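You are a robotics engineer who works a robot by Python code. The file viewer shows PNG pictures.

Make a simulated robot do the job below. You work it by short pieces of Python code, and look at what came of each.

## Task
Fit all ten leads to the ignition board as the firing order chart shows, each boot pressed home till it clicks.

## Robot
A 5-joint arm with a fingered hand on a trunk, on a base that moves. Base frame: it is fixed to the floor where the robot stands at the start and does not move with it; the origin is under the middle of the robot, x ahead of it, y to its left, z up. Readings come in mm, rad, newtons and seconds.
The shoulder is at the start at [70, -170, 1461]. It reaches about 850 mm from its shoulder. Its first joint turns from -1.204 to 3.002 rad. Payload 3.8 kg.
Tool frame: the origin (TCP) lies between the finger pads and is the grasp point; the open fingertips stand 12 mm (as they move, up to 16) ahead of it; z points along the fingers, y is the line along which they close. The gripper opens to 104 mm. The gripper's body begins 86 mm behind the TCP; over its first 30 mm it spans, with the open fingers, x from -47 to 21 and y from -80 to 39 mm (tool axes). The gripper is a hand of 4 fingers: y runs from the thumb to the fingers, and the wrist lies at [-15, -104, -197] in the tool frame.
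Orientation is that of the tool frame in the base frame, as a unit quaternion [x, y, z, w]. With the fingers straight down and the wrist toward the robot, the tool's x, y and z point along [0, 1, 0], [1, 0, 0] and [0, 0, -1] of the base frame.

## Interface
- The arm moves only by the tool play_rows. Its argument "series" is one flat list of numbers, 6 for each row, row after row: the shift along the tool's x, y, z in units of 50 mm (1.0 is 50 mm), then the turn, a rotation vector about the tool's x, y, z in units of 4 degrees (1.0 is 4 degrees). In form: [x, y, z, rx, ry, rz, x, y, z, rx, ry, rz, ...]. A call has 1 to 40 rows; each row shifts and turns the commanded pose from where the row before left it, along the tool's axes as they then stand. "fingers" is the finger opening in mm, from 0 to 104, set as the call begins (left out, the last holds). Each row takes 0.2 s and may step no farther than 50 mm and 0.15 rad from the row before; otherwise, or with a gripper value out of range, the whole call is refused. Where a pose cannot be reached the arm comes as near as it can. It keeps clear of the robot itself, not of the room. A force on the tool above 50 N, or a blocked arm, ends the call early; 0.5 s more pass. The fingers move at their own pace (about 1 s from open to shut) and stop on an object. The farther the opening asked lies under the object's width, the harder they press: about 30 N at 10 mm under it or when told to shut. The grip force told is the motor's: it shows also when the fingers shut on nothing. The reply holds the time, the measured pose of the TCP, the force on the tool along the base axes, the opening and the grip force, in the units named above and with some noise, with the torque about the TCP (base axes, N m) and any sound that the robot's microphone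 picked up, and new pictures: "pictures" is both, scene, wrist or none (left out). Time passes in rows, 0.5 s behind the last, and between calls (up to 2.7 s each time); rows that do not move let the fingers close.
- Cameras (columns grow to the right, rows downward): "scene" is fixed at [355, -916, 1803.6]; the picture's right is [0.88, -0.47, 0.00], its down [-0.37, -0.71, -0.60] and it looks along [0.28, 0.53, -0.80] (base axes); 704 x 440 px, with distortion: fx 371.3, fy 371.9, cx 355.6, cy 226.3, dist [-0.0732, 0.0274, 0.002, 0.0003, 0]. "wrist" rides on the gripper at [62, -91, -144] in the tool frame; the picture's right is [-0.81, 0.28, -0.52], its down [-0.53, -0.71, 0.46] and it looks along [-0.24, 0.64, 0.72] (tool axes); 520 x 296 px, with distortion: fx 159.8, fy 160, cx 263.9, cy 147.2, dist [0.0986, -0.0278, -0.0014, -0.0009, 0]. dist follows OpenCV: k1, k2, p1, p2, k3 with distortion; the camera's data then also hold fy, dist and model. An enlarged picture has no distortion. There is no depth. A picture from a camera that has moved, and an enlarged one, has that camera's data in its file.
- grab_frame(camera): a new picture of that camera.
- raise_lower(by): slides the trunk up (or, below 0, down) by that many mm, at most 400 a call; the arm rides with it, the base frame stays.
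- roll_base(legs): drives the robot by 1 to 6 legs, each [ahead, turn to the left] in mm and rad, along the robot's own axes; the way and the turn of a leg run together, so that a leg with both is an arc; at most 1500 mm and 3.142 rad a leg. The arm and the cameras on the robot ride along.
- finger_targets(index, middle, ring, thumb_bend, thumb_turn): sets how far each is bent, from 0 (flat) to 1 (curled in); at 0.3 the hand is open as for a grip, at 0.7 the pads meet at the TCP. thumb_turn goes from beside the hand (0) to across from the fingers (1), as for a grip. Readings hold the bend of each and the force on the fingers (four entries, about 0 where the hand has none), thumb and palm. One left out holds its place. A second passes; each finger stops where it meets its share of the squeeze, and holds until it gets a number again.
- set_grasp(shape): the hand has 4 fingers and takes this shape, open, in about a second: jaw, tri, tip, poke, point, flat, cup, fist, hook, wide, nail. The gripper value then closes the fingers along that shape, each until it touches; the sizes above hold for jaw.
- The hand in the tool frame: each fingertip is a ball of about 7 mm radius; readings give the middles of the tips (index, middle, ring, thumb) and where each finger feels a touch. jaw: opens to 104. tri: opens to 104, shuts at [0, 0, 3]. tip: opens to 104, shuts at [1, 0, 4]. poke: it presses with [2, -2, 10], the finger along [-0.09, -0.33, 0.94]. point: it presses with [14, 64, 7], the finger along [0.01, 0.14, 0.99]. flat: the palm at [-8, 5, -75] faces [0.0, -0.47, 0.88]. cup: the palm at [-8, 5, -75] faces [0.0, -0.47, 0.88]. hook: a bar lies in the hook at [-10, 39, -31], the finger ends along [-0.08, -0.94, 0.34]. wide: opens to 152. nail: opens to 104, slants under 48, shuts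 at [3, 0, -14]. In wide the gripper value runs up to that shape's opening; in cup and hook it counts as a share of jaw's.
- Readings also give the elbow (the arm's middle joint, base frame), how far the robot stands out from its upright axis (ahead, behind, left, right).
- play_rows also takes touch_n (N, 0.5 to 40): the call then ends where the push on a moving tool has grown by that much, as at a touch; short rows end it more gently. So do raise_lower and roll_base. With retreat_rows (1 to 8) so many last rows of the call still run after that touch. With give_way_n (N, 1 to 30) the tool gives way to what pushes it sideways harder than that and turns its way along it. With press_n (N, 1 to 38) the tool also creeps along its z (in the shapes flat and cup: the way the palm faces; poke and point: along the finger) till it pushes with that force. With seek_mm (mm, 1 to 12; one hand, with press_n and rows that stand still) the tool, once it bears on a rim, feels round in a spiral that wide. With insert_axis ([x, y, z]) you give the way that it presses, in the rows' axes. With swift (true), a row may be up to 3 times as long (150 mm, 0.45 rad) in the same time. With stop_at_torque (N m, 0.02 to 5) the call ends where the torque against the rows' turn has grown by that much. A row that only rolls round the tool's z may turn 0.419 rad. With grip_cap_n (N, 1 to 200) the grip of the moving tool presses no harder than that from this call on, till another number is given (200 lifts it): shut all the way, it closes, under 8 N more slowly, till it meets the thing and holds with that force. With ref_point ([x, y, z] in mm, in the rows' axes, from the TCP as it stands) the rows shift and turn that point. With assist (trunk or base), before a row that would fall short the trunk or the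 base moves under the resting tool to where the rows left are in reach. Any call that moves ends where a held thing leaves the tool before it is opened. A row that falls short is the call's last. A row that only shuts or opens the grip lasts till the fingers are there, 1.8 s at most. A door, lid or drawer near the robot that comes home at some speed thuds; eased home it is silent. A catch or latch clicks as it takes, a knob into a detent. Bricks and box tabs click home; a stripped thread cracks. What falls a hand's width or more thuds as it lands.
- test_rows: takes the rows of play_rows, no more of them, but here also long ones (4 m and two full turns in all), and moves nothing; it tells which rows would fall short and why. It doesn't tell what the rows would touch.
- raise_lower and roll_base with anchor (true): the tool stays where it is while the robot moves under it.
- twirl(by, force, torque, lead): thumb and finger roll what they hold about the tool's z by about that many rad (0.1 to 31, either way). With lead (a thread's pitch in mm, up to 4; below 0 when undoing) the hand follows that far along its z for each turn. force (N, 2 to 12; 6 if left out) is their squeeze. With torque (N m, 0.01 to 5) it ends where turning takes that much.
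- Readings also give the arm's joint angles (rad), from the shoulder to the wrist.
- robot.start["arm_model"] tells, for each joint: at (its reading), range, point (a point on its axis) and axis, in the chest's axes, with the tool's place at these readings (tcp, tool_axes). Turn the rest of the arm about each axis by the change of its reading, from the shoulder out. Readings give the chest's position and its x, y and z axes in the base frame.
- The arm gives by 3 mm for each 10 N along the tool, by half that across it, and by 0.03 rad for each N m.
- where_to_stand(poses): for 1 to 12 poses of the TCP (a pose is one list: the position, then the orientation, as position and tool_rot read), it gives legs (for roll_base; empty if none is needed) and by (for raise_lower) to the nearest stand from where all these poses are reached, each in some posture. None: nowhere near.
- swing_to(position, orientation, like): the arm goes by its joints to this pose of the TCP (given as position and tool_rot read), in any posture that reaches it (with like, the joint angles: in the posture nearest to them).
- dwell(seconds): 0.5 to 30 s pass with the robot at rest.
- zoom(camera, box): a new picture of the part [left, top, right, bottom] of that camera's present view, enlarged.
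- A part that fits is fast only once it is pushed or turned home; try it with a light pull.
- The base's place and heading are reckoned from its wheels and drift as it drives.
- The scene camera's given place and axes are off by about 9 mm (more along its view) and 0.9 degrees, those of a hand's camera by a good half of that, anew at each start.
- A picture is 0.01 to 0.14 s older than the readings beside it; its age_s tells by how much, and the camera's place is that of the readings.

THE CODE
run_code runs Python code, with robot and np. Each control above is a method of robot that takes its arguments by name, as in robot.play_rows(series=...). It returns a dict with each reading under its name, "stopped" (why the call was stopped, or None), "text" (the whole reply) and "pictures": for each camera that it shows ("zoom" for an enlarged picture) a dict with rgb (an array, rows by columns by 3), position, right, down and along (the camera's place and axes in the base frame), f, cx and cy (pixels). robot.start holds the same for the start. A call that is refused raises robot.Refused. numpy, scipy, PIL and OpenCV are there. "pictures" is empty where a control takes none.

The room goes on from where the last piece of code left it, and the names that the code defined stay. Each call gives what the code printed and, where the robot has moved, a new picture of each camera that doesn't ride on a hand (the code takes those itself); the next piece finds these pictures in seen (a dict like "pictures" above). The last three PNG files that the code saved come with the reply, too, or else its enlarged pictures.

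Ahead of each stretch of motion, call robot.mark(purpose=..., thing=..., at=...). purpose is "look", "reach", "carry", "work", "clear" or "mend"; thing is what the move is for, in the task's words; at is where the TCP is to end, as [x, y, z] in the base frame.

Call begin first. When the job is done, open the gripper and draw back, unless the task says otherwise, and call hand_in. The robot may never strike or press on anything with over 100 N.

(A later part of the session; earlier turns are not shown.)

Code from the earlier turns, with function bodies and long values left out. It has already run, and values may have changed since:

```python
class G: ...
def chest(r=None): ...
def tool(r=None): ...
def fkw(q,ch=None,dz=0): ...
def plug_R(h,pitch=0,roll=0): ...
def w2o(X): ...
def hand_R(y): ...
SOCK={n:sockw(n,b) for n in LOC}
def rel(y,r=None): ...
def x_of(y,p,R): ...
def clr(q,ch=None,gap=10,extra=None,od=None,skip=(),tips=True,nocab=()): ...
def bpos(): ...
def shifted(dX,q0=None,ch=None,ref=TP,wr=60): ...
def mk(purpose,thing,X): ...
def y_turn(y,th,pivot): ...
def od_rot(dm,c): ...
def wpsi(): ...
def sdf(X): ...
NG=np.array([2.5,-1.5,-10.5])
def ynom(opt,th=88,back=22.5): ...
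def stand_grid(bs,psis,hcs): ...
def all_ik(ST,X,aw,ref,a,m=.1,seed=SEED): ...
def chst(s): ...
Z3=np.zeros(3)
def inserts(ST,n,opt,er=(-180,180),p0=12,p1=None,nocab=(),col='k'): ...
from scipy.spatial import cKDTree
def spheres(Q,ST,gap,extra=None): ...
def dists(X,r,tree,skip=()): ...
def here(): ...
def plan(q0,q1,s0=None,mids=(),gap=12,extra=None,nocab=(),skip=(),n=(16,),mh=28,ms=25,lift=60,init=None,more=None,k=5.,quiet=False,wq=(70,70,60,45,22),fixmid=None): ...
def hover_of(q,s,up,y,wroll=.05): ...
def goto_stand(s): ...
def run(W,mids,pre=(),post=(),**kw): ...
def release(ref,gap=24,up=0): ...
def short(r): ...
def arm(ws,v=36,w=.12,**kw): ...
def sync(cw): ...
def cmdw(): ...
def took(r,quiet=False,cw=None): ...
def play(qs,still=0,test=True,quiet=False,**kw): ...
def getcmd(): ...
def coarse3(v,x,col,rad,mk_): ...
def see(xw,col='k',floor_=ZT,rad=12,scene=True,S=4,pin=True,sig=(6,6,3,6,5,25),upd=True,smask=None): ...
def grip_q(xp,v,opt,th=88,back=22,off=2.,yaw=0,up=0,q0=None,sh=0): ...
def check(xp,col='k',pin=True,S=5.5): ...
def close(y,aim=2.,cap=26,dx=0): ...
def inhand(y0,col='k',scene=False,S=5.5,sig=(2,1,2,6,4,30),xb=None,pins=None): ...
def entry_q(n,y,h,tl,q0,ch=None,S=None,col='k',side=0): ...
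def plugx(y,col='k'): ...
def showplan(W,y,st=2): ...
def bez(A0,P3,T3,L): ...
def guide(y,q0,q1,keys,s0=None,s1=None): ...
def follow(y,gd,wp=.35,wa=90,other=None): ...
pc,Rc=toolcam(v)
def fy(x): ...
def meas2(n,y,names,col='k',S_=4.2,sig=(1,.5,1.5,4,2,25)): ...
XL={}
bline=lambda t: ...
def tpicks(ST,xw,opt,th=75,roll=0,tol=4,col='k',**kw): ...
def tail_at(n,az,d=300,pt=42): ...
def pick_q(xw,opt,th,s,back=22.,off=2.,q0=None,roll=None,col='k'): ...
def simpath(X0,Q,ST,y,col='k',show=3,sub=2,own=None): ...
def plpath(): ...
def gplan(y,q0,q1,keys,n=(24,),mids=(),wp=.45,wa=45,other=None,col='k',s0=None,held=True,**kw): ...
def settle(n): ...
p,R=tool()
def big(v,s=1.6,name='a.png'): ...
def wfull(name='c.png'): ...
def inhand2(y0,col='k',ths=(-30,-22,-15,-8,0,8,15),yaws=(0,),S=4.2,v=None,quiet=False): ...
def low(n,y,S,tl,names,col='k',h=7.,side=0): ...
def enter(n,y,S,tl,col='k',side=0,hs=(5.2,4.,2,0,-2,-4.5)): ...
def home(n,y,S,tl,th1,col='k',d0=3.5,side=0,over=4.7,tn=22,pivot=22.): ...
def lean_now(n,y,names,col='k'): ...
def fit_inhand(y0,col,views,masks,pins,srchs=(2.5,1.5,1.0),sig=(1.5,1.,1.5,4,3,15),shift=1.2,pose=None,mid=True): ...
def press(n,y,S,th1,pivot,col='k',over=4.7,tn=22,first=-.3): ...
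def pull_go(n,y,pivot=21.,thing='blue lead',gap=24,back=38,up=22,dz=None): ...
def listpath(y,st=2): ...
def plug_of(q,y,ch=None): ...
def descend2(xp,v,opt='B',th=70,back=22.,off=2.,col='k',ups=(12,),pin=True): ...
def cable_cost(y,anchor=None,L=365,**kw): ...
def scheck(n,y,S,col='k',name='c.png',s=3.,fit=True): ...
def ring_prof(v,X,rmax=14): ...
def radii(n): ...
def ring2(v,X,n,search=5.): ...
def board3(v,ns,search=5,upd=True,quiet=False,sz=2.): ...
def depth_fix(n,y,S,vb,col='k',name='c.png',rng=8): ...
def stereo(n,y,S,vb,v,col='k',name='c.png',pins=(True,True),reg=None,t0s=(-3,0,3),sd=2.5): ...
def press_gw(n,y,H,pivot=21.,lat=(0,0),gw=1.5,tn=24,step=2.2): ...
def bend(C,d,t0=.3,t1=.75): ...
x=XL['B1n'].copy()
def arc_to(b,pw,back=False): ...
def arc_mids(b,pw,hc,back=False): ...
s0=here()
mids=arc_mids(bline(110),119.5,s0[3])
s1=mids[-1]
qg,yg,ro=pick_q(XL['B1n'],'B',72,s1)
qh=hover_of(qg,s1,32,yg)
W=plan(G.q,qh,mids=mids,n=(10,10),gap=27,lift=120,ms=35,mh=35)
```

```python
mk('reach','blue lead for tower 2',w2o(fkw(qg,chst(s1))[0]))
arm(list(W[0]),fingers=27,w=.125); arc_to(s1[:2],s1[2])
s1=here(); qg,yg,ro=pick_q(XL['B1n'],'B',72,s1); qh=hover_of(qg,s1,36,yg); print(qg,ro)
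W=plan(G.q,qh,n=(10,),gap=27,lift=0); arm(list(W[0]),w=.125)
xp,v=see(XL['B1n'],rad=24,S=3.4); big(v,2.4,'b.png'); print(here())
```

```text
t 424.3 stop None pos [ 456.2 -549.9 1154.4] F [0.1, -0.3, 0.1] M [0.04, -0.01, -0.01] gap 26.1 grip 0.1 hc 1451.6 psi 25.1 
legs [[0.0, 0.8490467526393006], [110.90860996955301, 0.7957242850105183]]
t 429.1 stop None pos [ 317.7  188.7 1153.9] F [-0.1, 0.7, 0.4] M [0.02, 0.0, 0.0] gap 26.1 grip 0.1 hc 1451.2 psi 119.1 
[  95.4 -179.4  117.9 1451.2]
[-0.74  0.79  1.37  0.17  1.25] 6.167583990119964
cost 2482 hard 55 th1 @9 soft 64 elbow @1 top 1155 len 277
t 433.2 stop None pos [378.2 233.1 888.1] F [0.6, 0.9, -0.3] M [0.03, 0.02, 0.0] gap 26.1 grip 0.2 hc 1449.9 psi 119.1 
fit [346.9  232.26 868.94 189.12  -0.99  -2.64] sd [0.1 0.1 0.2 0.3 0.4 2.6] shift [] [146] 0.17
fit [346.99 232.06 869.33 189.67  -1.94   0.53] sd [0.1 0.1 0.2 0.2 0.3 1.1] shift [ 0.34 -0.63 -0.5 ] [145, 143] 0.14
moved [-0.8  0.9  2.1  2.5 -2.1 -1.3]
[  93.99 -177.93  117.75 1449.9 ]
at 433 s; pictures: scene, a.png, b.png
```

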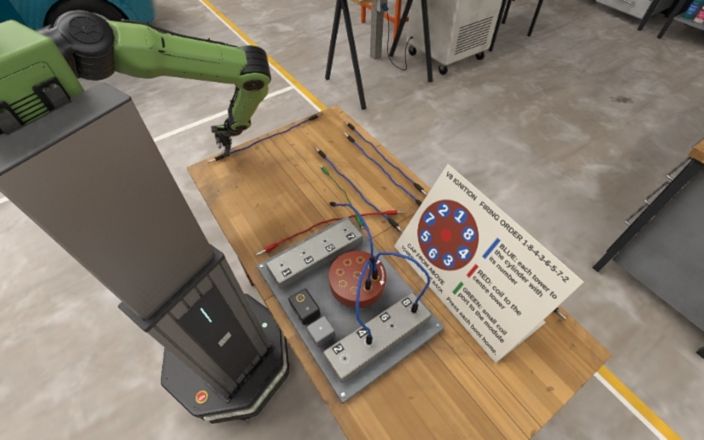

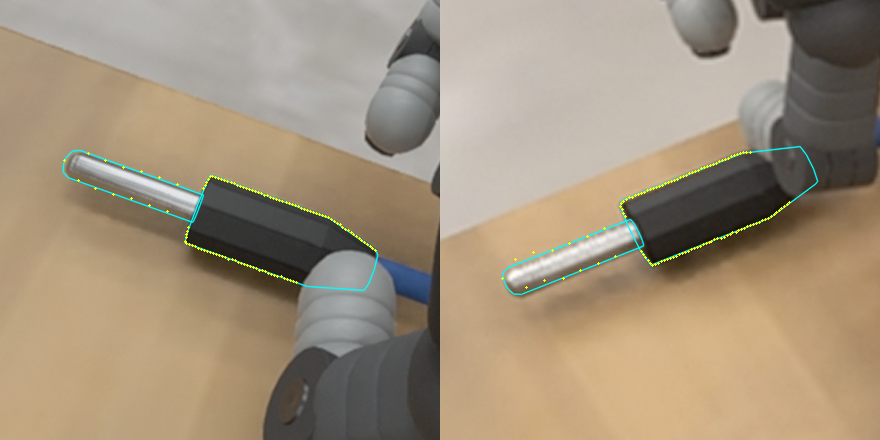

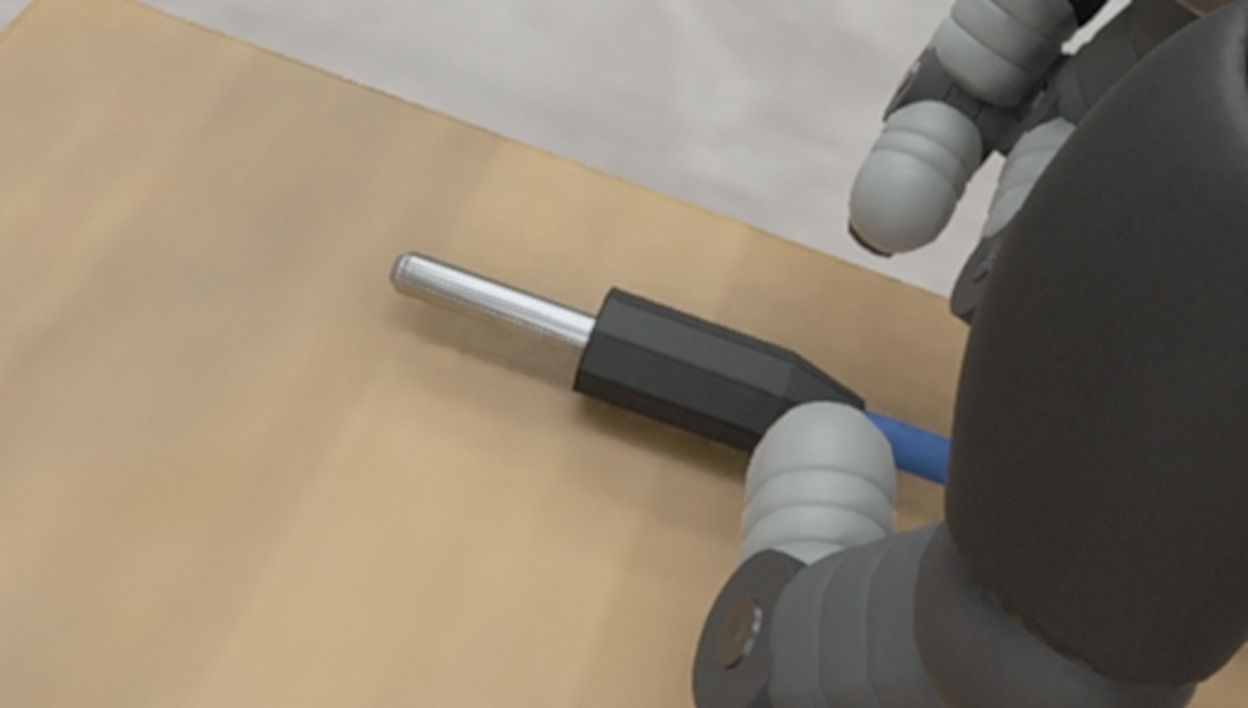

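```python
def roll_at(q,xp):
    Rw=fkw(q)[1]; up=plug_R(xp[3],0); return np.degrees(np.arctan2(-Rw[:,2]@up[:,1],-Rw[:,2]@up[:,2]))
def descend2(xp,v,opt='B',th=70,back=22.,off=2.,col='k',ups=(12,),pin=True,yaw=0,sh=0):
    qs=[grip_q(xp,v,opt,th=th,back=back,off=off,up=u,yaw=yaw,sh=sh) for u in list(ups)+[0]]; print(qs[-1],clr(qs[-1],gap=27))
    arm(qs,v=14,still=1); return check(xp,col,pin)
R_=[(yw,roll_at(grip_q(xp,v,'B',th=72,off=3,yaw=yw),xp)) for yw in (-5,-4,-3,-2,-1,0,1,2,3)]; print(np.round(R_,1).tolist())
yw=min(R_,key=lambda a:max(abs(a[1])-5,0)*2+abs(a[0])*.5)[0]
x,y=descend2(xp,v,th=72,off=3.,yaw=yw)
```

```text
[[-5.0, 6.6], [-4.0, 6.9], [-3.0, 7.3], [-2.0, 7.8], [-1.0, 8.3], [0.0, 8.9], [1.0, 9.5], [2.0, 10.1], [3.0, 10.9]]
[-0.75  0.8   1.37  0.16  1.32] ((-0.7, 'th1', 'table'), (305.6, 'elbow', '1'))
t 435.3 stop None pos [365.5 236.7 856.9] F [0.1, 0.1, 0.0] M [0.0, 0.03, 0.01] gap 26.1 grip 0.0 hc 1449.9 psi 119.1 
fit [346.94 231.86 868.18 189.73  -1.46  -0.91] sd [0.1 0.4 0.5 0.5 0.6 1. ] shift [] [120] 0.3
[ 21.67  -2.69  -5.92 -71.78  -5.26   0.  ]
   index back 22.6 boot outward by 0.6 side 20.4
   middle back 41.1 boot outward by 29.6 side -5.4
   thumb back 20.1 boot outward by 3.2 side -21.4
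at 435 s; pictures: scene, c.png
```

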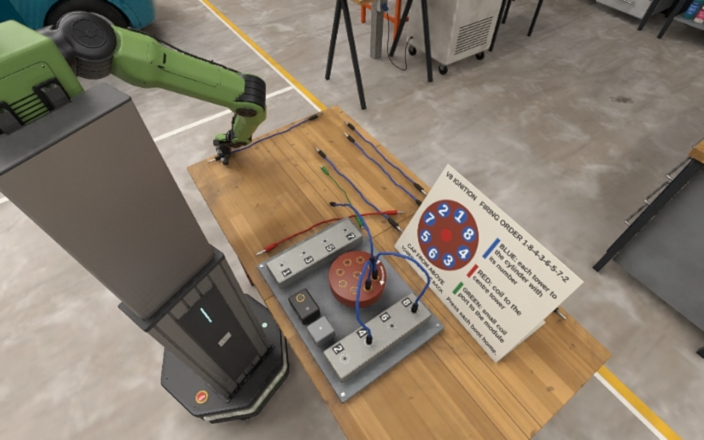

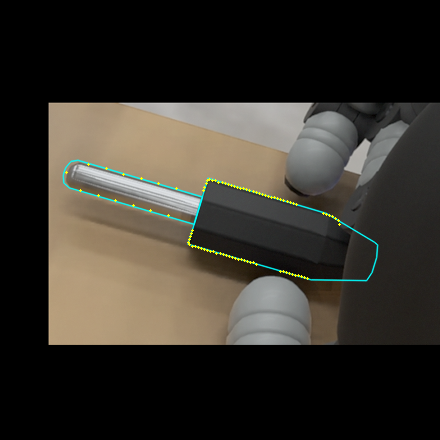

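```python
close(y,aim=2.2)
y=inhand2(ynom('B',72),ths=(-6,0,6)); rel(y)
s0=here(); s1=np.r_[bpos(),17,s0[3]]; yn=y_turn(y,-78,22); I=inserts(np.array([s1]),'T2','B',p0=20,p1=22)[0]; print(I)
qe,e=entry_q('T2',yn,24,-8,I[0]['q'],ch=chst(s1),S=SOCK['T2']); qu=shifted(np.array([0,0,25.]),ref=NG)
keys=[([370,215,1000],188,20),([400,170,1080],185,40),([500,-20,1090],160,45),([545,-250,1085],130,50),([570,-390,1060],170,78)]
W=gplan(yn,qu,qe,keys,n=(10,10),mids=[s1],wp=.25,wa=15,ms=30); listpath(yn,5)
X0=np.array([[403,236,866],[480,241,864],[560,258,864],[660,265,864],[759,287,867],[829,293,867.]])
Q,ST=plpath(); out=simpath(X0,Q,ST,yn,show=4,sub=1); X=settle('T2')
```

```text
t 437.5 stop None pos [365.8 236.7 857.4] F [0.2, -0.7, 1.1] M [0.01, 0.01, -0.01] gap 7.8 grip 12.2 hc 1449.9 psi 119.1 {'mean force': [0.37, -0.46, 1.05], 'touch': [[3.3, 5.8, -11.1], None, None, [3.9, -9.2, -10.7]]}
   [11.5, 0.0, 0.0, 0.1, 12.4, 0.0] [[3.9, 10.2, -13.6], [-7.8, -2.8, -57.0], [-25.0, -5.8, -64.3], [2.6, -14.3, -15.7]] [[3.3, 5.8, -11.1], None, None, [3.9, -9.2, -10.7]]
in hand [ 22.   -2.2  -3.7 -70.2  -1.4  -5.5] ([86], 0.06)
   index back 20.7 boot outward by 3.2 side 11.9
   middle back 46.0 boot outward by 40.1 side -1.7
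   thumb back 22.0 boot outward by 4.8 side -12.6
[{'q': array([-0.47,  0.69,  1.55,  0.23, -0.7 ]), 'q0': array([-0.53,  0.84,  1.61,  0.32, -0.63]), 'e': -14, 'hard': (9.3, 'idx1', 'cap'), 'soft': (12.6, 'th1', '1')}]
cost 149120 hard 34 plug @19 soft 23 th1 @19 top 1109 len 650
[ 118. 1450.] [ 364.  231.  896. -173.   -9.] [-0.83  0.91  1.47  0.13  1.43] e -176
[ 118. 1450.] [ 375.  164. 1025. -109.    6.] [-0.94  1.12  1.21  1.36  0.65] e -134
[ 118. 1450.] [ 229.  173. 1090. -151.   48.] [-0.76  0.81  1.51  1.53 -0.37] e 106
[ 105. 1450.] [ 300.  136. 1090. -163.   48.] [-0.76  0.81  1.51  1.53 -0.37] e 94
[  93. 1450.] [ 362.   85. 1090. -175.   48.] [-0.76  0.81  1.51  1.53 -0.37] e 82
[  81. 1450.] [ 412.   22. 1090.  173.   48.] [-0.76  0.81  1.51  1.53 -0.37] e 70
[  69. 1450.] [ 447.  -51. 1090.  160.   48.] [-0.76  0.81  1.51  1.53 -0.37] e 57
[  56. 1450.] [ 467. -129. 1090.  148.   48.] [-0.76  0.81  1.51  1.53 -0.37] e 45
[  44. 1450.] [ 469. -209. 1090.  136.   48.] [-0.76  0.81  1.51  1.53 -0.37] e 33
[  32. 1450.] [ 453. -288. 1090.  123.   48.] [-0.76  0.81  1.51  1.53 -0.37] e 20
[  19. 1450.] [ 422. -362. 1090.  111.   48.] [-0.76  0.81  1.51  1.53 -0.37] e 8
[  17. 1450.] [ 519. -298. 1083.  112.   42.] [-0.58  0.67  1.75  0.88 -0.15] e -7
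[  17. 1450.] [ 600. -411. 1011.  134.   80.] [-0.55  0.86  1.65  0.45 -0.52] e -5
 0.0 plug [ 364.  231.  896. -173.   -9.] tail [831. 285. 868.] pitch -1 cab (418, '1') hand 25 ring2 chart 673
 4.0 plug [ 377.  177. 1005. -117.   -3.] tail [770. 283. 863.] pitch 8 cab (449, '1') hand 28 ring2 chart 678
 8.0 plug [ 317.  149. 1064. -115.   39.] tail [490. 318. 771.] pitch 70 cab (504, '1') hand 29 ring1 chart 746
12.0 plug [ 258.  160. 1090. -156.   48.] tail [423. 286. 800.] pitch 81 cab (487, '1') hand 26 ring1 chart 743
16.0 plug [ 313.  127. 1090. -165.   48.] tail [461. 292. 815.] pitch 71 cab (450, '1') hand 28 ring1 chart 700
20.0 plug [ 362.   85. 1090. -175.   48.] tail [472. 298. 832.] pitch 58 cab (412, '1') hand 30 ring1 chart 642
24.0 plug [ 403.   35. 1090.  175.   48.] tail [535. 241. 862.] pitch 48 cab (333, '1') hand 29 ring1 chart 556
28.0 plug [ 435.  -21. 1090.  165.   48.] tail [609. 151. 862.] pitch 49 cab (245, '1') hand 29 ring1 chart 463
32.0 plug [ 457.  -81. 1090.  155.   48.] tail [661.  57. 862.] pitch 49 cab (165, '1') hand 29 ring1 chart 374
36.0 plug [ 468. -145. 1090.  145.   48.] tail [694. -45. 862.] pitch 49 cab (91, '1') hand 29 ring1 chart 287
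40.0 plug [ 469. -209. 1090.  136.   48.] tail [ 708. -150.  862.] pitch 49 cab (41, '1') hand 29 ring1 chart 207
42.0 plug [ 465. -241. 1090.  131.   48.] tail [ 709. -203.  862.] pitch 49 cab (11, '1') hand 29 ring1 chart 170
43.0 plug [ 462. -257. 1090.  128.   48.] tail [ 707. -229.  862.] pitch 49 cab (4, '1') hand 29 ring1 chart 153
44.0 plug [ 458. -273. 1090.  126.   48.] tail [ 705. -255.  862.] pitch 49 cab (16, '1') hand 29 ring1 chart 136
48.0 plug [ 436. -333. 1090.  116.   48.] tail [ 690. -356.  862.] pitch 49 cab (47, '1') hand 30 ring1 chart 66
52.0 plug [ 444. -340. 1091.  110.   44.] tail [ 696. -402.  862.] pitch 53 cab (25, '1') hand 30 ring1 chart 38
54.0 plug [ 497. -300. 1089.  112.   40.] tail [ 697. -402.  862.] pitch 50 cab (8, '1') hand 28 ring1 chart 37
55.0 plug [ 519. -298. 1083.  112.   42.] tail [ 697. -402.  862.] pitch 48 cab (2, '1') hand 28 ring1 chart 37
56.0 plug [ 538. -307. 1073.  111.   48.] tail [ 697. -402.  861.] pitch 48 cab (16, '1') hand 29 ring1 chart 36
60.0 plug [ 600. -411. 1011.  134.   80.] tail [ 698. -403.  861.] pitch 45 cab (33, '1') hand 31 ring2 chart 35
61.0 plug [ 613. -445.  996.  175.   82.] tail [ 698. -403.  861.] pitch 46 cab (13, '1') hand 30 ring2 chart 16
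tail [ 699. -402.  861.] rear [ 739. -383.  912.] top 1077.0 [('1', np.float64(6.0)), ('8', np.float64(65.0)), ('4', np.float64(85.0))]
at 438 s; pictures: scene, a.png
```

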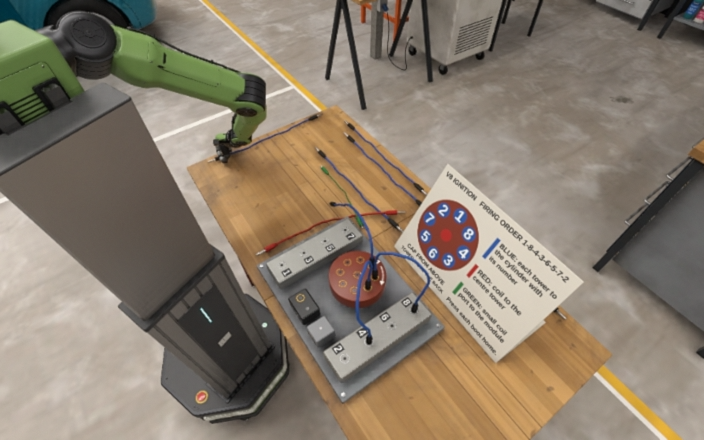

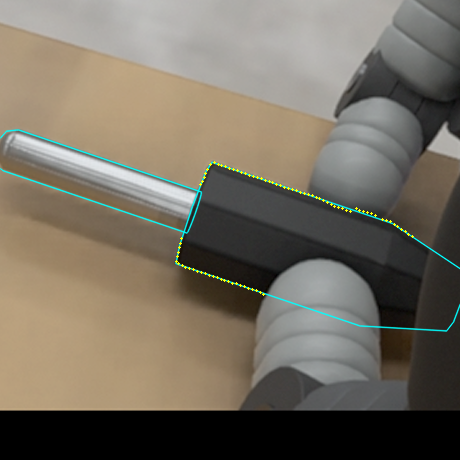

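```python
r=took(robot.dwell(seconds=.5)); print(r['finger forces'],r['fingertips'],r['bend']); print([l for l in G.log[-2]['text'].split('\n') if not l.split(':')[0] in ('position','tool_rot','chest axes','chest position','joint angles','elbow','stands out')])
```

```text
t 438.0 stop None pos [365.8 236.7 857.4] F [1.1, -0.7, 1.3] M [0.0, 0.0, -0.01] gap 7.8 grip 11.7 hc 1449.9 psi 119.1 {'mean force': [0.57, -0.44, 1.41], 'touch': [[3.1, 5.9, -11.2], None, None, [3.6, -8.7, -10.8]]}
[11.5, 0.1, 0.0, 0.0, 12.3, 0.0] [[3.9, 10.2, -13.6], [-7.8, -2.8, -57.0], [-24.9, -4.9, -66.1], [2.6, -14.3, -15.7]] [0.74, 1.0, 1.0, 0.5, 1.0]
['time_s: 437.5', 'wrist_force: [0.2, -0.7, 1.1]', 'mean force: [0.37, -0.46, 1.05]', 'moment: [0.01, 0.01, -0.01]', 'finger_gap: 7.8', 'finger_force: 12.2', 'shape: nail', 'bend: [0.74, 1.0, 1.0, 0.5, 1.0]', 'finger forces: [11.5, 0.0, 0.0, 0.1, 12.4, 0.0]', 'fingertips: [[3.9, 10.2, -13.6], [-7.8, -2.8, -57.0], [-25.0, -5.8, -64.3], [2.6, -14.3, -15.7]]', 'touch: [[3.3, 5.8, -11.1], -, -, [3.9, -9.2, -10.7]]', "joints allow a turn about the tool's z of: [0.0, 0.0]", 'trunk travel left (down, up): [-903.0, 37.0]', 'robot x, y, heading: [89.3, -186.2, 2.08]']
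at 438 s; pictures: scene
```

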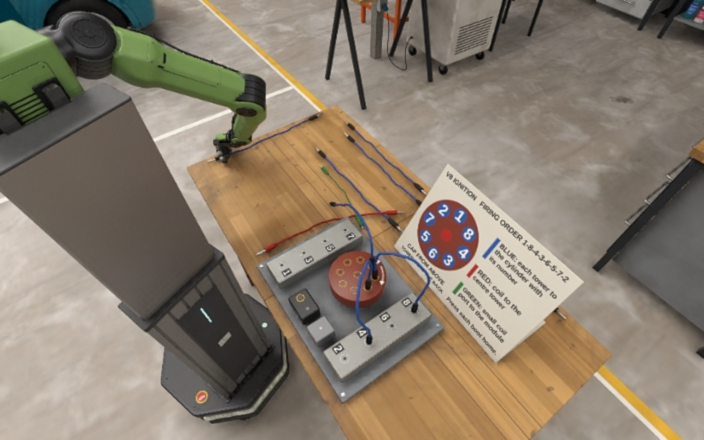

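```python
r=play([G.q],still=2,fingers=1,grip_cap_n=27,test=False); print(r['finger forces'],r['fingertips'],r['bend'])
```

```text
t 439.1 stop None pos [365.4 237.1 857.1] F [0.7, -0.8, 3.1] M [0.0, -0.01, 0.04] gap 7.4 grip 26.3 hc 1449.9 psi 119.1 {'mean force': [0.43, -0.62, 2.96], 'touch': [[2.2, 5.4, -9.5], None, None, [6.4, -8.8, -10.8]]}
[24.0, 0.0, 0.0, 0.0, 23.4, 0.1] [[3.9, 10.2, -13.6], [-7.8, -2.8, -57.0], [-24.8, -3.7, -65.7], [2.6, -14.3, -15.7]] [0.74, 1.0, 1.0, 0.5, 1.0]
at 439 s; pictures: scene
```

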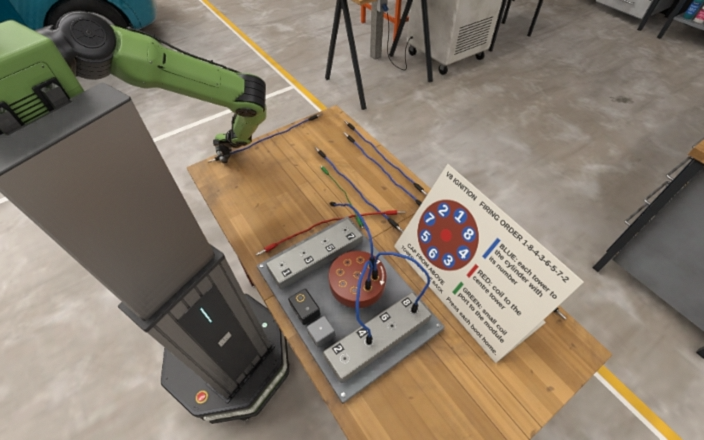

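```python
def pose_q(s,X,h,pt,y,seed=None):
    L_=all_ik(np.array([s]),np.array(X,float),plug_R(h,pt)[:,0],y[:3],hand_R(y)[:,0],m=.1)[0]; seed=G.q if seed is None else seed
    return sorted([q for q,R in L_],key=lambda q:np.abs(q-seed).sum())
def chain(parts):
    """parts: (Q, stand) or (q, stand0, stand1) -> dense Q, ST"""
    Q=[];ST=[]
    for p_ in parts:
        if len(p_)==2: Q+=list(p_[0]); ST+=[p_[1]]*len(p_[0])
        else: m=int(np.abs((p_[2]-p_[1])/[25,25,4,25]).max())+1; Q+=[p_[0]]*m; ST+=[p_[1]+(p_[2]-p_[1])*t for t in np.arange(1,m+1)/m]
    return np.array(Q),np.array(ST)
def pathclr(Q,ST,gap=10,extra=None,nocab=(),skip=()):
    X,r,nm,p,R=spheres(Q,ST,gap,extra); pts=[C for k_,C in G.cab.items() if k_ not in nocab]; h,s=dists(X,r,cKDTree(np.vstack(pts)),skip); i,j=np.unravel_index(h.argmin(),h.shape); i2,j2=np.unravel_index(s.argmin(),s.shape); return 'hard %.0f %s @%d soft %.0f %s @%d'%(h.min(),nm[j],i,s.min(),nm[j2],i2)
s1=np.r_[bpos(),19,s0[3]]; I=inserts(np.array([s1]),'T2','B',p0=20,p1=22)[0]; qe,e=entry_q('T2',yn,24,-8,I[0]['q'],ch=chst(s1),S=SOCK['T2']); print(I,e,clr(qe,chst(s1),od=Z3))
for pt in (90,75,60): print(pt,pose_q(s0,[300,170,1060],225,pt,yn,qe))
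```

```text
[{'q': array([-0.5 ,  0.74,  1.51,  0.32, -0.66]), 'q0': array([-0.57,  0.89,  1.55,  0.45, -0.6 ]), 'e': -10, 'hard': (9.3, 'idx1', 'cap'), 'soft': (9.7, 'th1', '1')}] 0.801629511845762 ((18.0, 'th1', 'boot T1'), (3.9, 'th1', '1'))
90 []
75 [array([-1.01,  1.13,  1.48,  1.43, -0.73])]
60 [array([-0.88,  0.99,  1.38,  1.55, -0.45])]
at 439 s; pictures: none, as the robot has not moved
```

```python
s1=np.r_[bpos(),15,s0[3]]; I=inserts(np.array([s1]),'T2','B',p0=20,p1=22)[0]; qe,e=entry_q('T2',yn,24,-8,I[0]['q'],ch=chst(s1),S=SOCK['T2']); print(I,e,clr(qe,chst(s1),od=Z3))
qm=pose_q(s0,[300,180,1050],235,72,yn,qe)[0]; print(qm)
Wa=gplan(yn,qu,qm,[([350,205,975],205,25)],n=(12,),wp=.6,wa=10); listpath(yn,3)
Wb=gplan(yn,qm,qe,[([520,-425,1040],150,85)],n=(10,),s0=s1,wp=.3,wa=10); listpath(yn,3)
Q,ST=chain([([G.q,qu]+list(Wa[0]),s0),(qm,s0,s1),(Wb[0],s1)]); print(pathclr(Q,ST,extra=plugx(yn)))
out=simpath(X0,Q,ST,yn,show=3,sub=1); X=settle('T2')
```

```text
[{'q': array([-0.43,  0.63,  1.58,  0.14, -0.74]), 'q0': array([-0.49,  0.76,  1.67,  0.19, -0.67]), 'e': -19, 'hard': (9.3, 'idx1', 'cap'), 'soft': (15.5, 'th0', '1')}] -11.435373313914148 ((20.9, 'th1', 'boot T1'), (8.7, 'th0', '1'))
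[-0.97  1.11  1.47  1.39 -0.62]
cost 1694 hard 39 th1 @1 soft 64 elbow @1 top 1070 len 215
[ 118. 1450.] [ 364.  231.  896. -173.   -9.] [-0.83  0.91  1.47  0.13  1.43] e -176
[ 118. 1450.] [ 356.  216.  941. -139.   -2.] [-0.88  1.03  1.39  0.6   1.03] e -151
[ 118. 1450.] [ 346.  202.  981. -113.   17.] [-0.9   1.1   1.36  0.98  0.51] e 98
[ 118. 1450.] [ 327.  190. 1016. -102.   45.] [-0.93  1.12  1.39  1.25 -0.06] e 116
[ 118. 1450.] [ 300.  180. 1050. -125.   72.] [-0.97  1.11  1.47  1.39 -0.62] e 127
cost 1722 hard 26 plug @9 soft 27 th0 @9 top 1070 len 231
[  15. 1450.] [ 398. -458. 1050.  132.   72.] [-0.97  1.11  1.47  1.39 -0.62] e 24
[  15. 1450.] [ 465. -437. 1041.  123.   78.] [-0.83  1.06  1.54  1.14 -0.62] e 19
[  15. 1450.] [ 531. -430. 1027.  124.   83.] [-0.7   0.98  1.6   0.81 -0.61] e 10
[  15. 1450.] [ 593. -440. 1004.  161.   84.] [-0.55  0.86  1.66  0.38 -0.61] e -5
hard -0 th1 @0 soft 9 th0 @49
 0.0 plug [ 364.  231.  871. -175.   -8.] tail [834. 275. 868.] pitch -1 cab (413, '1') hand 22 ring2 chart 662
 3.0 plug [ 359.  221.  926. -150.   -6.] tail [814. 268. 868.] pitch -2 cab (428, '1') hand 28 ring2 chart 658
 6.0 plug [ 351.  206.  968. -120.    9.] tail [757. 277. 863.] pitch 6 cab (446, '1') hand 29 ring2 chart 673
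 9.0 plug [ 335.  194. 1005. -104.   36.] tail [565. 346. 745.] pitch 54 cab (517, '1') hand 32 ring1 chart 763
12.0 plug [ 310.  183. 1038. -110.   64.] tail [395. 369. 775.] pitch 81 cab (532, '1') hand 32 ring1 chart 768
15.0 plug [ 347.  148. 1050. -133.   72.] tail [481. 300. 802.] pitch 82 cab (481, '1') hand 29 ring1 chart 716
18.0 plug [ 409.   89. 1050. -145.   72.] tail [515. 298. 817.] pitch 72 cab (410, '1') hand 32 ring1 chart 633
21.0 plug [ 457.   19. 1050. -157.   72.] tail [558. 273. 862.] pitch 60 cab (340, '1') hand 33 ring2 chart 548
24.0 plug [ 490.  -60. 1050. -168.   72.] tail [615. 183. 862.] pitch 58 cab (270, '1') hand 33 ring2 chart 467
27.0 plug [ 506. -144. 1050.  180.   72.] tail [673.  71. 862.] pitch 58 cab (195, '1') hand 33 ring2 chart 390
30.0 plug [ 504. -229. 1050.  168.   72.] tail [710. -51. 862.] pitch 58 cab (103, '1') hand 33 ring2 chart 290
33.0 plug [ 485. -312. 1050.  156.   72.] tail [ 722. -180.  862.] pitch 58 cab (48, '1') hand 33 ring2 chart 191
35.0 plug [ 462. -365. 1050.  148.   72.] tail [ 715. -266.  862.] pitch 58 cab (4, '1') hand 33 ring2 chart 128
36.0 plug [ 449. -390. 1050.  144.   72.] tail [ 708. -308.  862.] pitch 58 cab (14, '1') hand 33 ring2 chart 97
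39.0 plug [ 398. -458. 1050.  132.   72.] tail [ 684. -407.  873.] pitch 55 cab (28, '1') hand 34 ring2 chart 54
41.0 plug [ 443. -443. 1045.  125.   76.] tail [ 698. -422.  862.] pitch 61 cab (3, '1') hand 33 ring2 chart 37
42.0 plug [ 465. -437. 1041.  123.   78.] tail [ 700. -423.  862.] pitch 65 cab (17, '1') hand 33 ring2 chart 36
45.0 plug [ 531. -430. 1027.  124.   83.] tail [ 702. -424.  862.] pitch 68 cab (60, '8') hand 32 ring2 chart 34
48.0 plug [ 593. -440. 1004.  161.   84.] tail [ 703. -424.  861.] pitch 54 cab (35, '1') hand 30 ring2 chart 30
49.0 plug [ 612. -446.  996.  169.   82.] tail [ 703. -424.  861.] pitch 46 cab (14, '1') hand 30 ring2 chart 16
tail [ 705. -423.  861.] rear [ 748. -414.  912.] top 1077.0 [('1', np.float64(4.0)), ('8', np.float64(65.0)), ('4', np.float64(85.0))]
at 439 s; pictures: none, as the robot has not moved
```

```python
s1=np.r_[bpos(),17,s0[3]]; I=inserts(np.array([s1]),'T2','B',p0=20,p1=22)[0]; qe,e=entry_q('T2',yn,24,-8,I[0]['q'],ch=chst(s1),S=SOCK['T2'],side=0); print(e,clr(qe,chst(s1),od=Z3))
L_=pose_q(s1,[565,-345,1150],-72,66,yn,qe); print(L_); qm=L_[0]; print(plug_of(qm,yn,chst(s0)).round())
Wa=gplan(yn,qu,qm,[([362,222,980],195,15),([345,225,1090],225,40),([270,262,1160],285,58)],n=(18,),wp=.6,wa=25); listpath(yn,3)
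Wb=gplan(yn,qm,qe,[([578,-375,1075],-75,72),([597,-425,1025],-110,82)],n=(10,),s0=s1,wp=.4,wa=25); listpath(yn,3)
Q,ST=chain([([G.q,qu]+list(Wa[0]),s0),(qm,s0,s1),(Wb[0],s1)]); print(pathclr(Q[2:],ST[2:],extra=plugx(yn)))
out=simpath(X0,Q,ST,yn,show=3,sub=1); X=settle('T2')
```

```text
-5.180434868540089 ((19.3, 'th1', 'boot T1'), (6.4, 'th0', '1'))
[array([-0.82,  1.96,  1.79,  0.93, -0.6 ])]
[ 170.  316. 1150.   29.   66.   35.]
cost 6197 hard 45 th1 @1 soft 64 elbow @1 top 1174 len 449
[ 118. 1450.] [ 364.  231.  896. -173.   -9.] [-0.83  0.91  1.47  0.13  1.43] e -176
[ 118. 1450.] [ 360.  224.  967. -134.   -4.] [-0.82  1.03  1.27  0.87  1.01] e -150
[ 118. 1450.] [ 354.  223. 1040. -109.   23.] [-0.78  1.11  1.18  1.41  0.45] e 112
[ 118. 1450.] [ 331.  232. 1106. -101.   45.] [-0.77  1.25  1.25  1.65  0.09] e 129
[ 118. 1450.] [ 287.  253. 1149.  -85.   55.] [-0.78  1.47  1.41  1.59 -0.04] e 144
[ 118. 1450.] [ 230.  282. 1158.  -53.   66.] [-0.8   1.71  1.59  1.33 -0.22] e 156
[ 118. 1450.] [ 169.  316. 1150.   29.   66.] [-0.82  1.96  1.79  0.93 -0.6 ] e 174
cost 1826 hard 33 plug @9 soft 14 th1 @9 top 1165 len 202
[  17. 1450.] [ 565. -345. 1150.  -72.   66.] [-0.82  1.96  1.79  0.93 -0.6 ] e 73
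[  17. 1450.] [ 572. -372. 1099.  -83.   73.] [-0.78  1.54  1.84  0.63 -0.63] e 47
[  17. 1450.] [ 585. -405. 1054. -101.   78.] [-0.7   1.19  1.8   0.44 -0.66] e 23
[  17. 1450.] [ 605. -436. 1011. -160.   83.] [-0.58  0.94  1.67  0.36 -0.6 ] e 1
hard 18 plug @53 soft 6 th0 @53
 0.0 plug [ 364.  231.  871. -175.   -8.] tail [834. 275. 868.] pitch -1 cab (413, '1') hand 22 ring2 chart 662
 3.0 plug [ 361.  226.  943. -146.   -9.] tail [810. 267. 868.] pitch -1 cab (433, '1') hand 28 ring2 chart 657
 6.0 plug [ 358.  222. 1016. -115.   13.] tail [732. 288. 862.] pitch 13 cab (453, '1') hand 29 ring1 chart 688
 9.0 plug [ 342.  228. 1086. -103.   39.] tail [431. 404. 776.] pitch 81 cab (569, '1') hand 32 ring1 chart 806
12.0 plug [ 304.  245. 1139.  -92.   52.] tail [317. 447. 854.] pitch 83 cab (628, '1') hand 32 ring1 chart 854
15.0 plug [ 250.  272. 1159.  -67.   62.] tail [173. 460. 893.] pitch 82 cab (688, '1') hand 34 ring2 chart 911
18.0 plug [ 190.  304. 1153.   -1.   71.] tail [-13. 307. 902.] pitch 82 cab (737, '1') hand 32 ring2 chart 962
21.0 plug [ 236.  301. 1150.   21.   66.] tail [ 46. 228. 891.] pitch 82 cab (702, '1') hand 29 ring2 chart 897
24.0 plug [ 329.  263. 1150.    9.   66.] tail [129. 230. 891.] pitch 82 cab (626, '1') hand 29 ring2 chart 846
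27.0 plug [ 413.  206. 1150.   -2.   66.] tail [210. 214. 891.] pitch 82 cab (548, '1') hand 29 ring2 chart 758
30.0 plug [ 484.  134. 1150.  -14.   66.] tail [287. 183. 891.] pitch 82 cab (474, '1') hand 29 ring2 chart 664
33.0 plug [ 539.   49. 1150.  -26.   66.] tail [356. 137. 891.] pitch 82 cab (400, '1') hand 29 ring2 chart 568
36.0 plug [ 576.  -45. 1150.  -37.   66.] tail [414.  77. 891.] pitch 82 cab (323, '1') hand 29 ring2 chart 475
39.0 plug [ 593. -145. 1150.  -49.   66.] tail [458.   8. 891.] pitch 82 cab (248, '1') hand 29 ring2 chart 395
42.0 plug [ 589. -247. 1150.  -60.   66.] tail [488. -70. 891.] pitch 82 cab (185, '1') hand 29 ring2 chart 339
45.0 plug [ 565. -345. 1150.  -72.   66.] tail [ 502. -151.  891.] pitch 82 cab (148, '1') hand 29 ring2 chart 324
48.0 plug [ 572. -372. 1099.  -83.   73.] tail [ 546. -154.  862.] pitch 79 cab (103, '1') hand 26 ring2 chart 286
51.0 plug [ 585. -405. 1054. -101.   78.] tail [ 546. -153.  862.] pitch 69 cab (67, '1') hand 23 ring2 chart 248
54.0 plug [ 605. -436. 1011. -160.   83.] tail [ 547. -153.  862.] pitch 54 cab (26, '1') hand 20 ring2 chart 209
55.0 plug [ 613. -445.  996.  175.   82.] tail [ 548. -154.  862.] pitch 50 cab (14, '1') hand 19 ring2 chart 196
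tail [ 547. -150.  862.] rear [ 555. -188.  917.] top 1061.0 [('1', np.float64(35.0)), ('8', np.float64(65.0)), ('4', np.float64(85.0))]
at 439 s; pictures: none, as the robot has not moved
```

```python
mk('carry','blue lead to tower 2',w2o(fkw(qe,chst(s1))[0]))
qu=shifted(np.array([0,0,25.]),ref=NG); arm([qu],v=12)
y=inhand2(y,ths=(-6,0,6)); rel(y); print(G.last['finger forces'])
```

```text
t 440.3 stop None pos [368.3 236.5 881.3] F [0.6, 0.0, 0.3] M [0.01, 0.0, 0.0] gap 7.2 grip 12.3 hc 1449.9 psi 119.1 {'touch': [[2.2, 5.6, -11.0], None, None, [3.0, -8.5, -10.9]]}
in hand [ 22.1  -2.6  -5.3 -72.7  -1.8   2.4] ([80], 0.05)
   index back 20.4 boot outward by 1.3 side 11.7
   middle back 44.4 boot outward by 42.2 side -0.1
   thumb back 21.3 boot outward by 4.1 side -12.4
[14.2, 0.0, 0.1, 0.0, 13.9, 0.0]
at 440 s; pictures: scene, a.png
```

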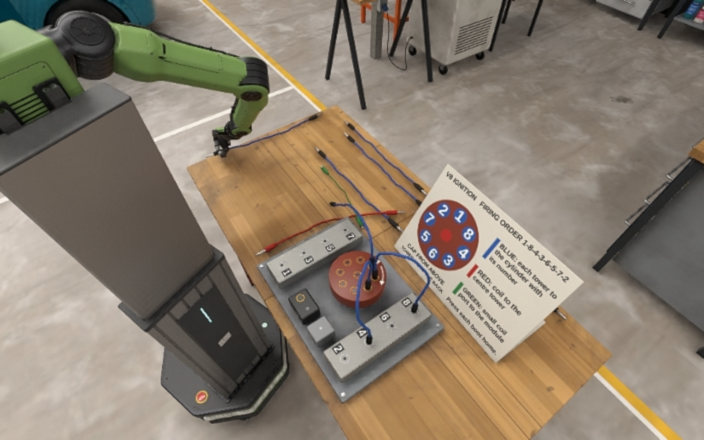

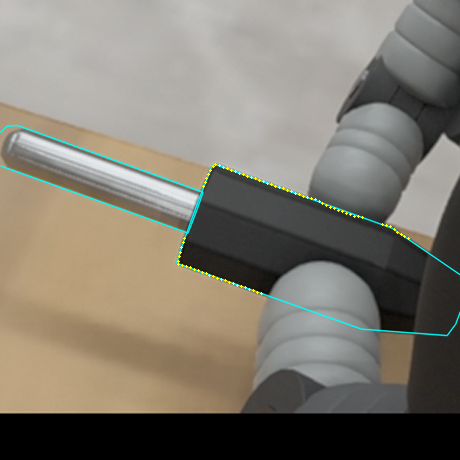

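```python
r=play([G.q],still=5,fingers=0,grip_cap_n=26,test=False); print(r['finger forces'],r['fingertips'],r['bend'])
y1=inhand2(y,ths=(-6,0,6)); rel(y1)
```

```text
t 441.7 stop None pos [368.6 236.1 882.2] F [0.4, -0.5, -0.7] M [0.04, 0.01, 0.0] gap 7.1 grip 11.6 hc 1449.9 psi 119.1 {'mean force': [-0.07, 0.12, -0.27], 'touch': [[0.1, 5.7, -10.1], None, None, [2.9, -8.4, -11.0]]}
[13.3, 0.1, 0.0, 0.0, 12.3, 0.1] [[3.3, 9.7, -12.5], [-8.0, -2.3, -57.8], [-26.0, -3.4, -66.6], [1.8, -14.0, -15.2]] [0.74, 1.0, 1.0, 0.5, 1.0]
in hand [ 21.7  -3.5  -5.4 -74.5  -4.7   1.6] ([79], 0.04)
   index back 20.6 boot outward by 1.9 side 11.5
   middle back 42.6 boot outward by 42.4 side -2.3
   thumb back 20.8 boot outward by 4.1 side -12.2
at 442 s; pictures: scene, a.png
```

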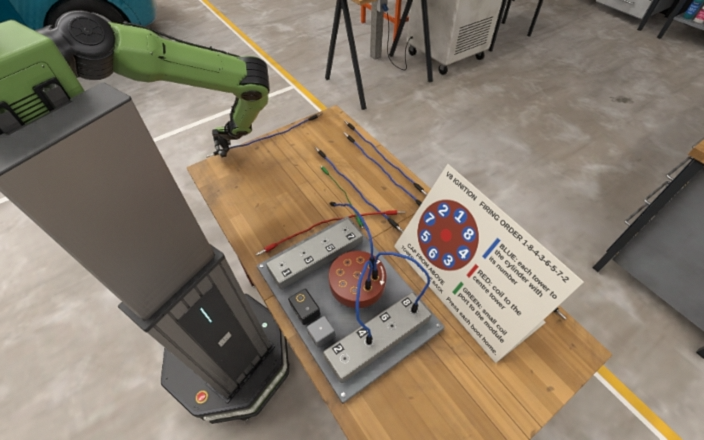

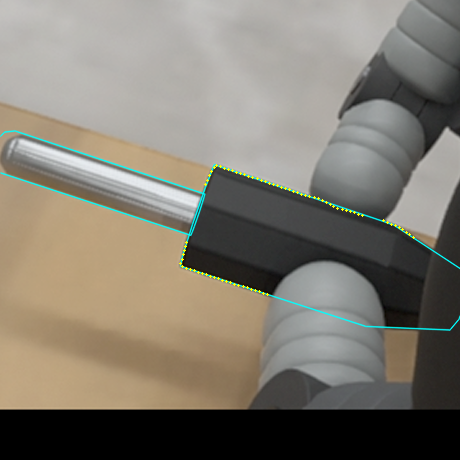

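```python
mk('mend','weak grip on the blue lead for tower 2',fkw(G.q)[0]-[0,0,25])
qd=shifted(np.array([0,0,-25.]),ref=NG); r=play([shifted(np.array([0,0,-d]),ref=NG) for d in (8,16,21,23.5,25.5)],touch_n=2.5,test=False)
r=play([G.q],still=1,fingers=22,test=False)
p,R=tool(); pc=x_of(y1,p,R); x,y=check(pc)
```

```text
t 444.0 stop stopped in row 5: the force on the tool changed by as much as was asked; the commanded pose now lies on the row's line, as far along as the tool got pos [367.5 237.2 857.8] F [0.1, 0.5, 0.7] M [-0.04, 0.02, 0.02] gap 7.2 grip 14.6 hc 1449.9 psi 119.1 {'touch': [[0.8, 5.5, -10.1], None, None, [3.1, -9.1, -11.1]], 'stopped in row 5': "the force on the tool changed by as much as was asked; the commanded pose now lies on the row's line, as far along as the tool got"}
t 445.4 stop None pos [367.5 237.3 857.5] F [0.2, -0.1, -0.9] M [-0.04, 0.04, 0.01] gap 22.2 grip 0.0 hc 1449.9 psi 119.1 
Traceback (most recent call last):
  File "code324", line 4, in <module>
    p,R=tool(); pc=x_of(y1,p,R); x,y=check(pc)
                                     ~~~~~^^^^
  File "code243", line 26, in check
    p,R=tool(); v=wzoom(p+R@np.array([8,0,-10]),S); x=fitv([v],xp,col,sig=(1.5,1.5,1.5,2,2,25),masks=[tmask(v)],pins=[pin],srchs=(2.5,1.6,1)); sheet(G.tl,'c.png'); y=y_of(x,v); print(y); rel(y); G.v=v; return x,y
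                                                      ~~~~^^^^^^^^^^^^^^^^^^^^^^^^^^^^^^^^^^^^^^^^^^^^^^^^^^^^^^^^^^^^^^^^^^^^^^^^^^^^^^^^^^^
  File "code177", line 5, in fitv
    d=ydims(col); n=len(vs); x0=np.array(x0,float); x=np.r_[x0,np.zeros(3*(n-1))]; pins=pins or [True]*n; masks=masks or [None]*n
                                ~~~~~~~~^^^^^^^^^^
ValueError: setting an array element with a sequence. The requested array has an inhomogeneous shape after 2 dimensions. The detected shape was (2, 3) + inhomogeneous part.
at 445 s; pictures: scene, 1077_zoom.png
```

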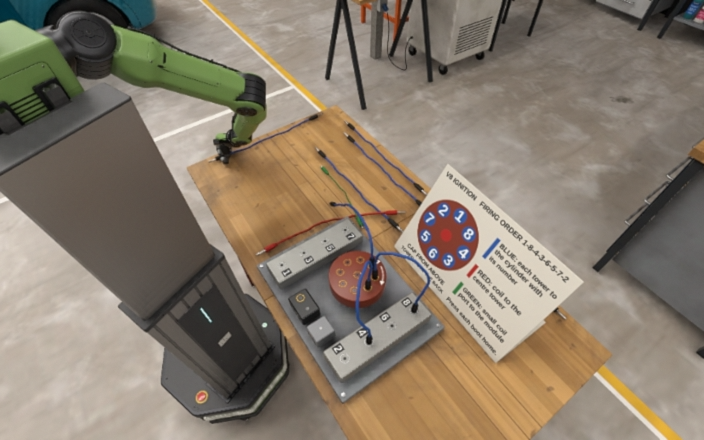

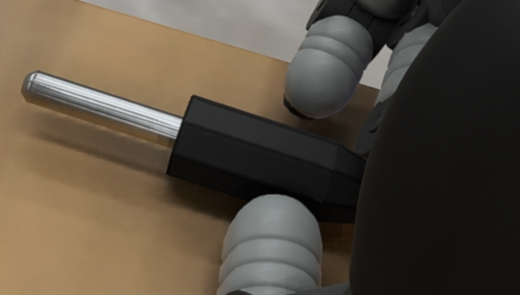

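```python
x0=plug_of(G.q,y1); x0[2]=868.3; x0[4]=-1; x,y=check(x0)
r=play([shifted(np.array([0,0,-d]),ref=NG) for d in (1,2,2.8)],touch_n=2.,test=False)
x,y=check(x)
```

```text
fit [ 348.32  232.69  867.96 -173.96   -0.11   -2.55] sd [0.1 0.3 0.4 0.3 0.4 1.1] shift [] [105] 0.24
[ 21.56  -2.56  -4.83 -70.24  -1.9    0.  ]
   index back 20.9 boot outward by 1.0 side 21.1
   middle back 42.9 boot outward by 30.5 side -2.7
   thumb back 20.1 boot outward by 3.7 side -17.2
t 446.2 stop None pos [367.5 235.4 854.6] F [-0.7, 0.1, 0.7] M [-0.03, 0.0, -0.01] gap 22.0 grip 0.1 hc 1450.0 psi 119.1 {'touch': [None, None, None, [-1.5, -21.3, -8.9]]}
fit [ 348.95  232.9   867.76 -174.21    0.35   -2.85] sd [0.1 0.3 0.4 0.3 0.4 1.1] shift [] [117] 0.26
[ 22.42  -1.44  -6.41 -69.9   -1.8    0.  ]
   index back 21.1 boot outward by -0.9 side 20.0
   middle back 42.5 boot outward by 28.1 side -4.1
   thumb back 20.4 boot outward by 1.8 side -18.3
at 446 s; pictures: scene, c.png
```

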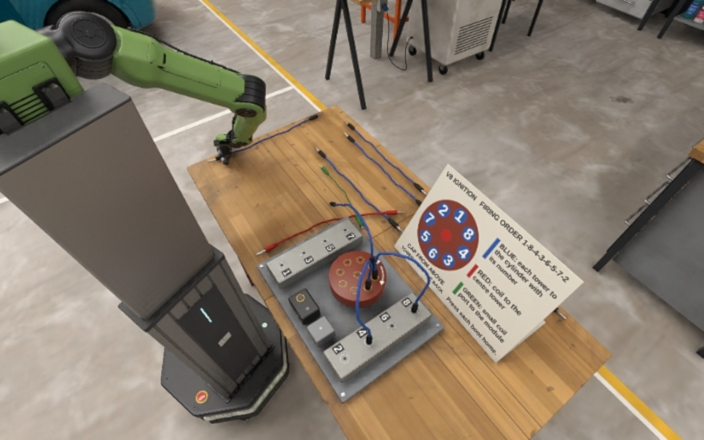

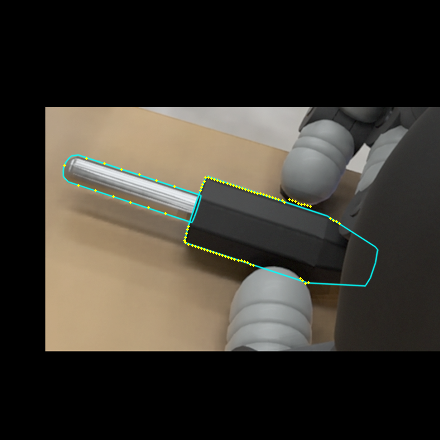

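```python
def shut(cap=26):
    r=play([G.q],still=4,fingers=0,grip_cap_n=cap,test=False); print('  ',r['finger forces'],r['fingertips'],r['bend']); return r
r=shut(); mk('carry','blue lead to tower 2',w2o(fkw(qe,chst(s1))[0]))
if r['finger_force']>20:
    qu=shifted(np.array([0,0,25.]),ref=NG); arm([qu],v=12)
y=inhand2(ynom('B',72),ths=(-6,0,6)); rel(y); print(G.last['finger forces'])
```

```text
t 448.3 stop None pos [367.3 235.8 854.6] F [0.0, 0.9, -0.7] M [0.03, -0.02, 0.0] gap 10.2 grip 11.4 hc 1449.9 psi 119.1 {'mean force': [-0.05, 0.34, 0.24], 'touch': [[2.8, 7.3, -13.4], None, None, [3.6, -7.9, -14.6]]}
   [10.3, 0.0, 0.0, 0.1, 10.2, 0.0] [[2.7, 10.9, -14.8], [-8.0, -4.2, -57.9], [-24.6, -5.8, -64.5], [3.4, -14.1, -16.0]] [0.74, 1.0, 1.0, 0.5, 1.0]
in hand [ 22.4  -2.   -6.6 -70.3  -2.    2.7] ([77], 0.04)
   index back 21.7 boot outward by 1.1 side 12.1
   middle back 45.8 boot outward by 38.0 side -3.8
   thumb back 20.6 boot outward by 2.4 side -12.8
[10.3, 0.0, 0.0, 0.1, 10.2, 0.0]
at 448 s; pictures: scene, a.png
```

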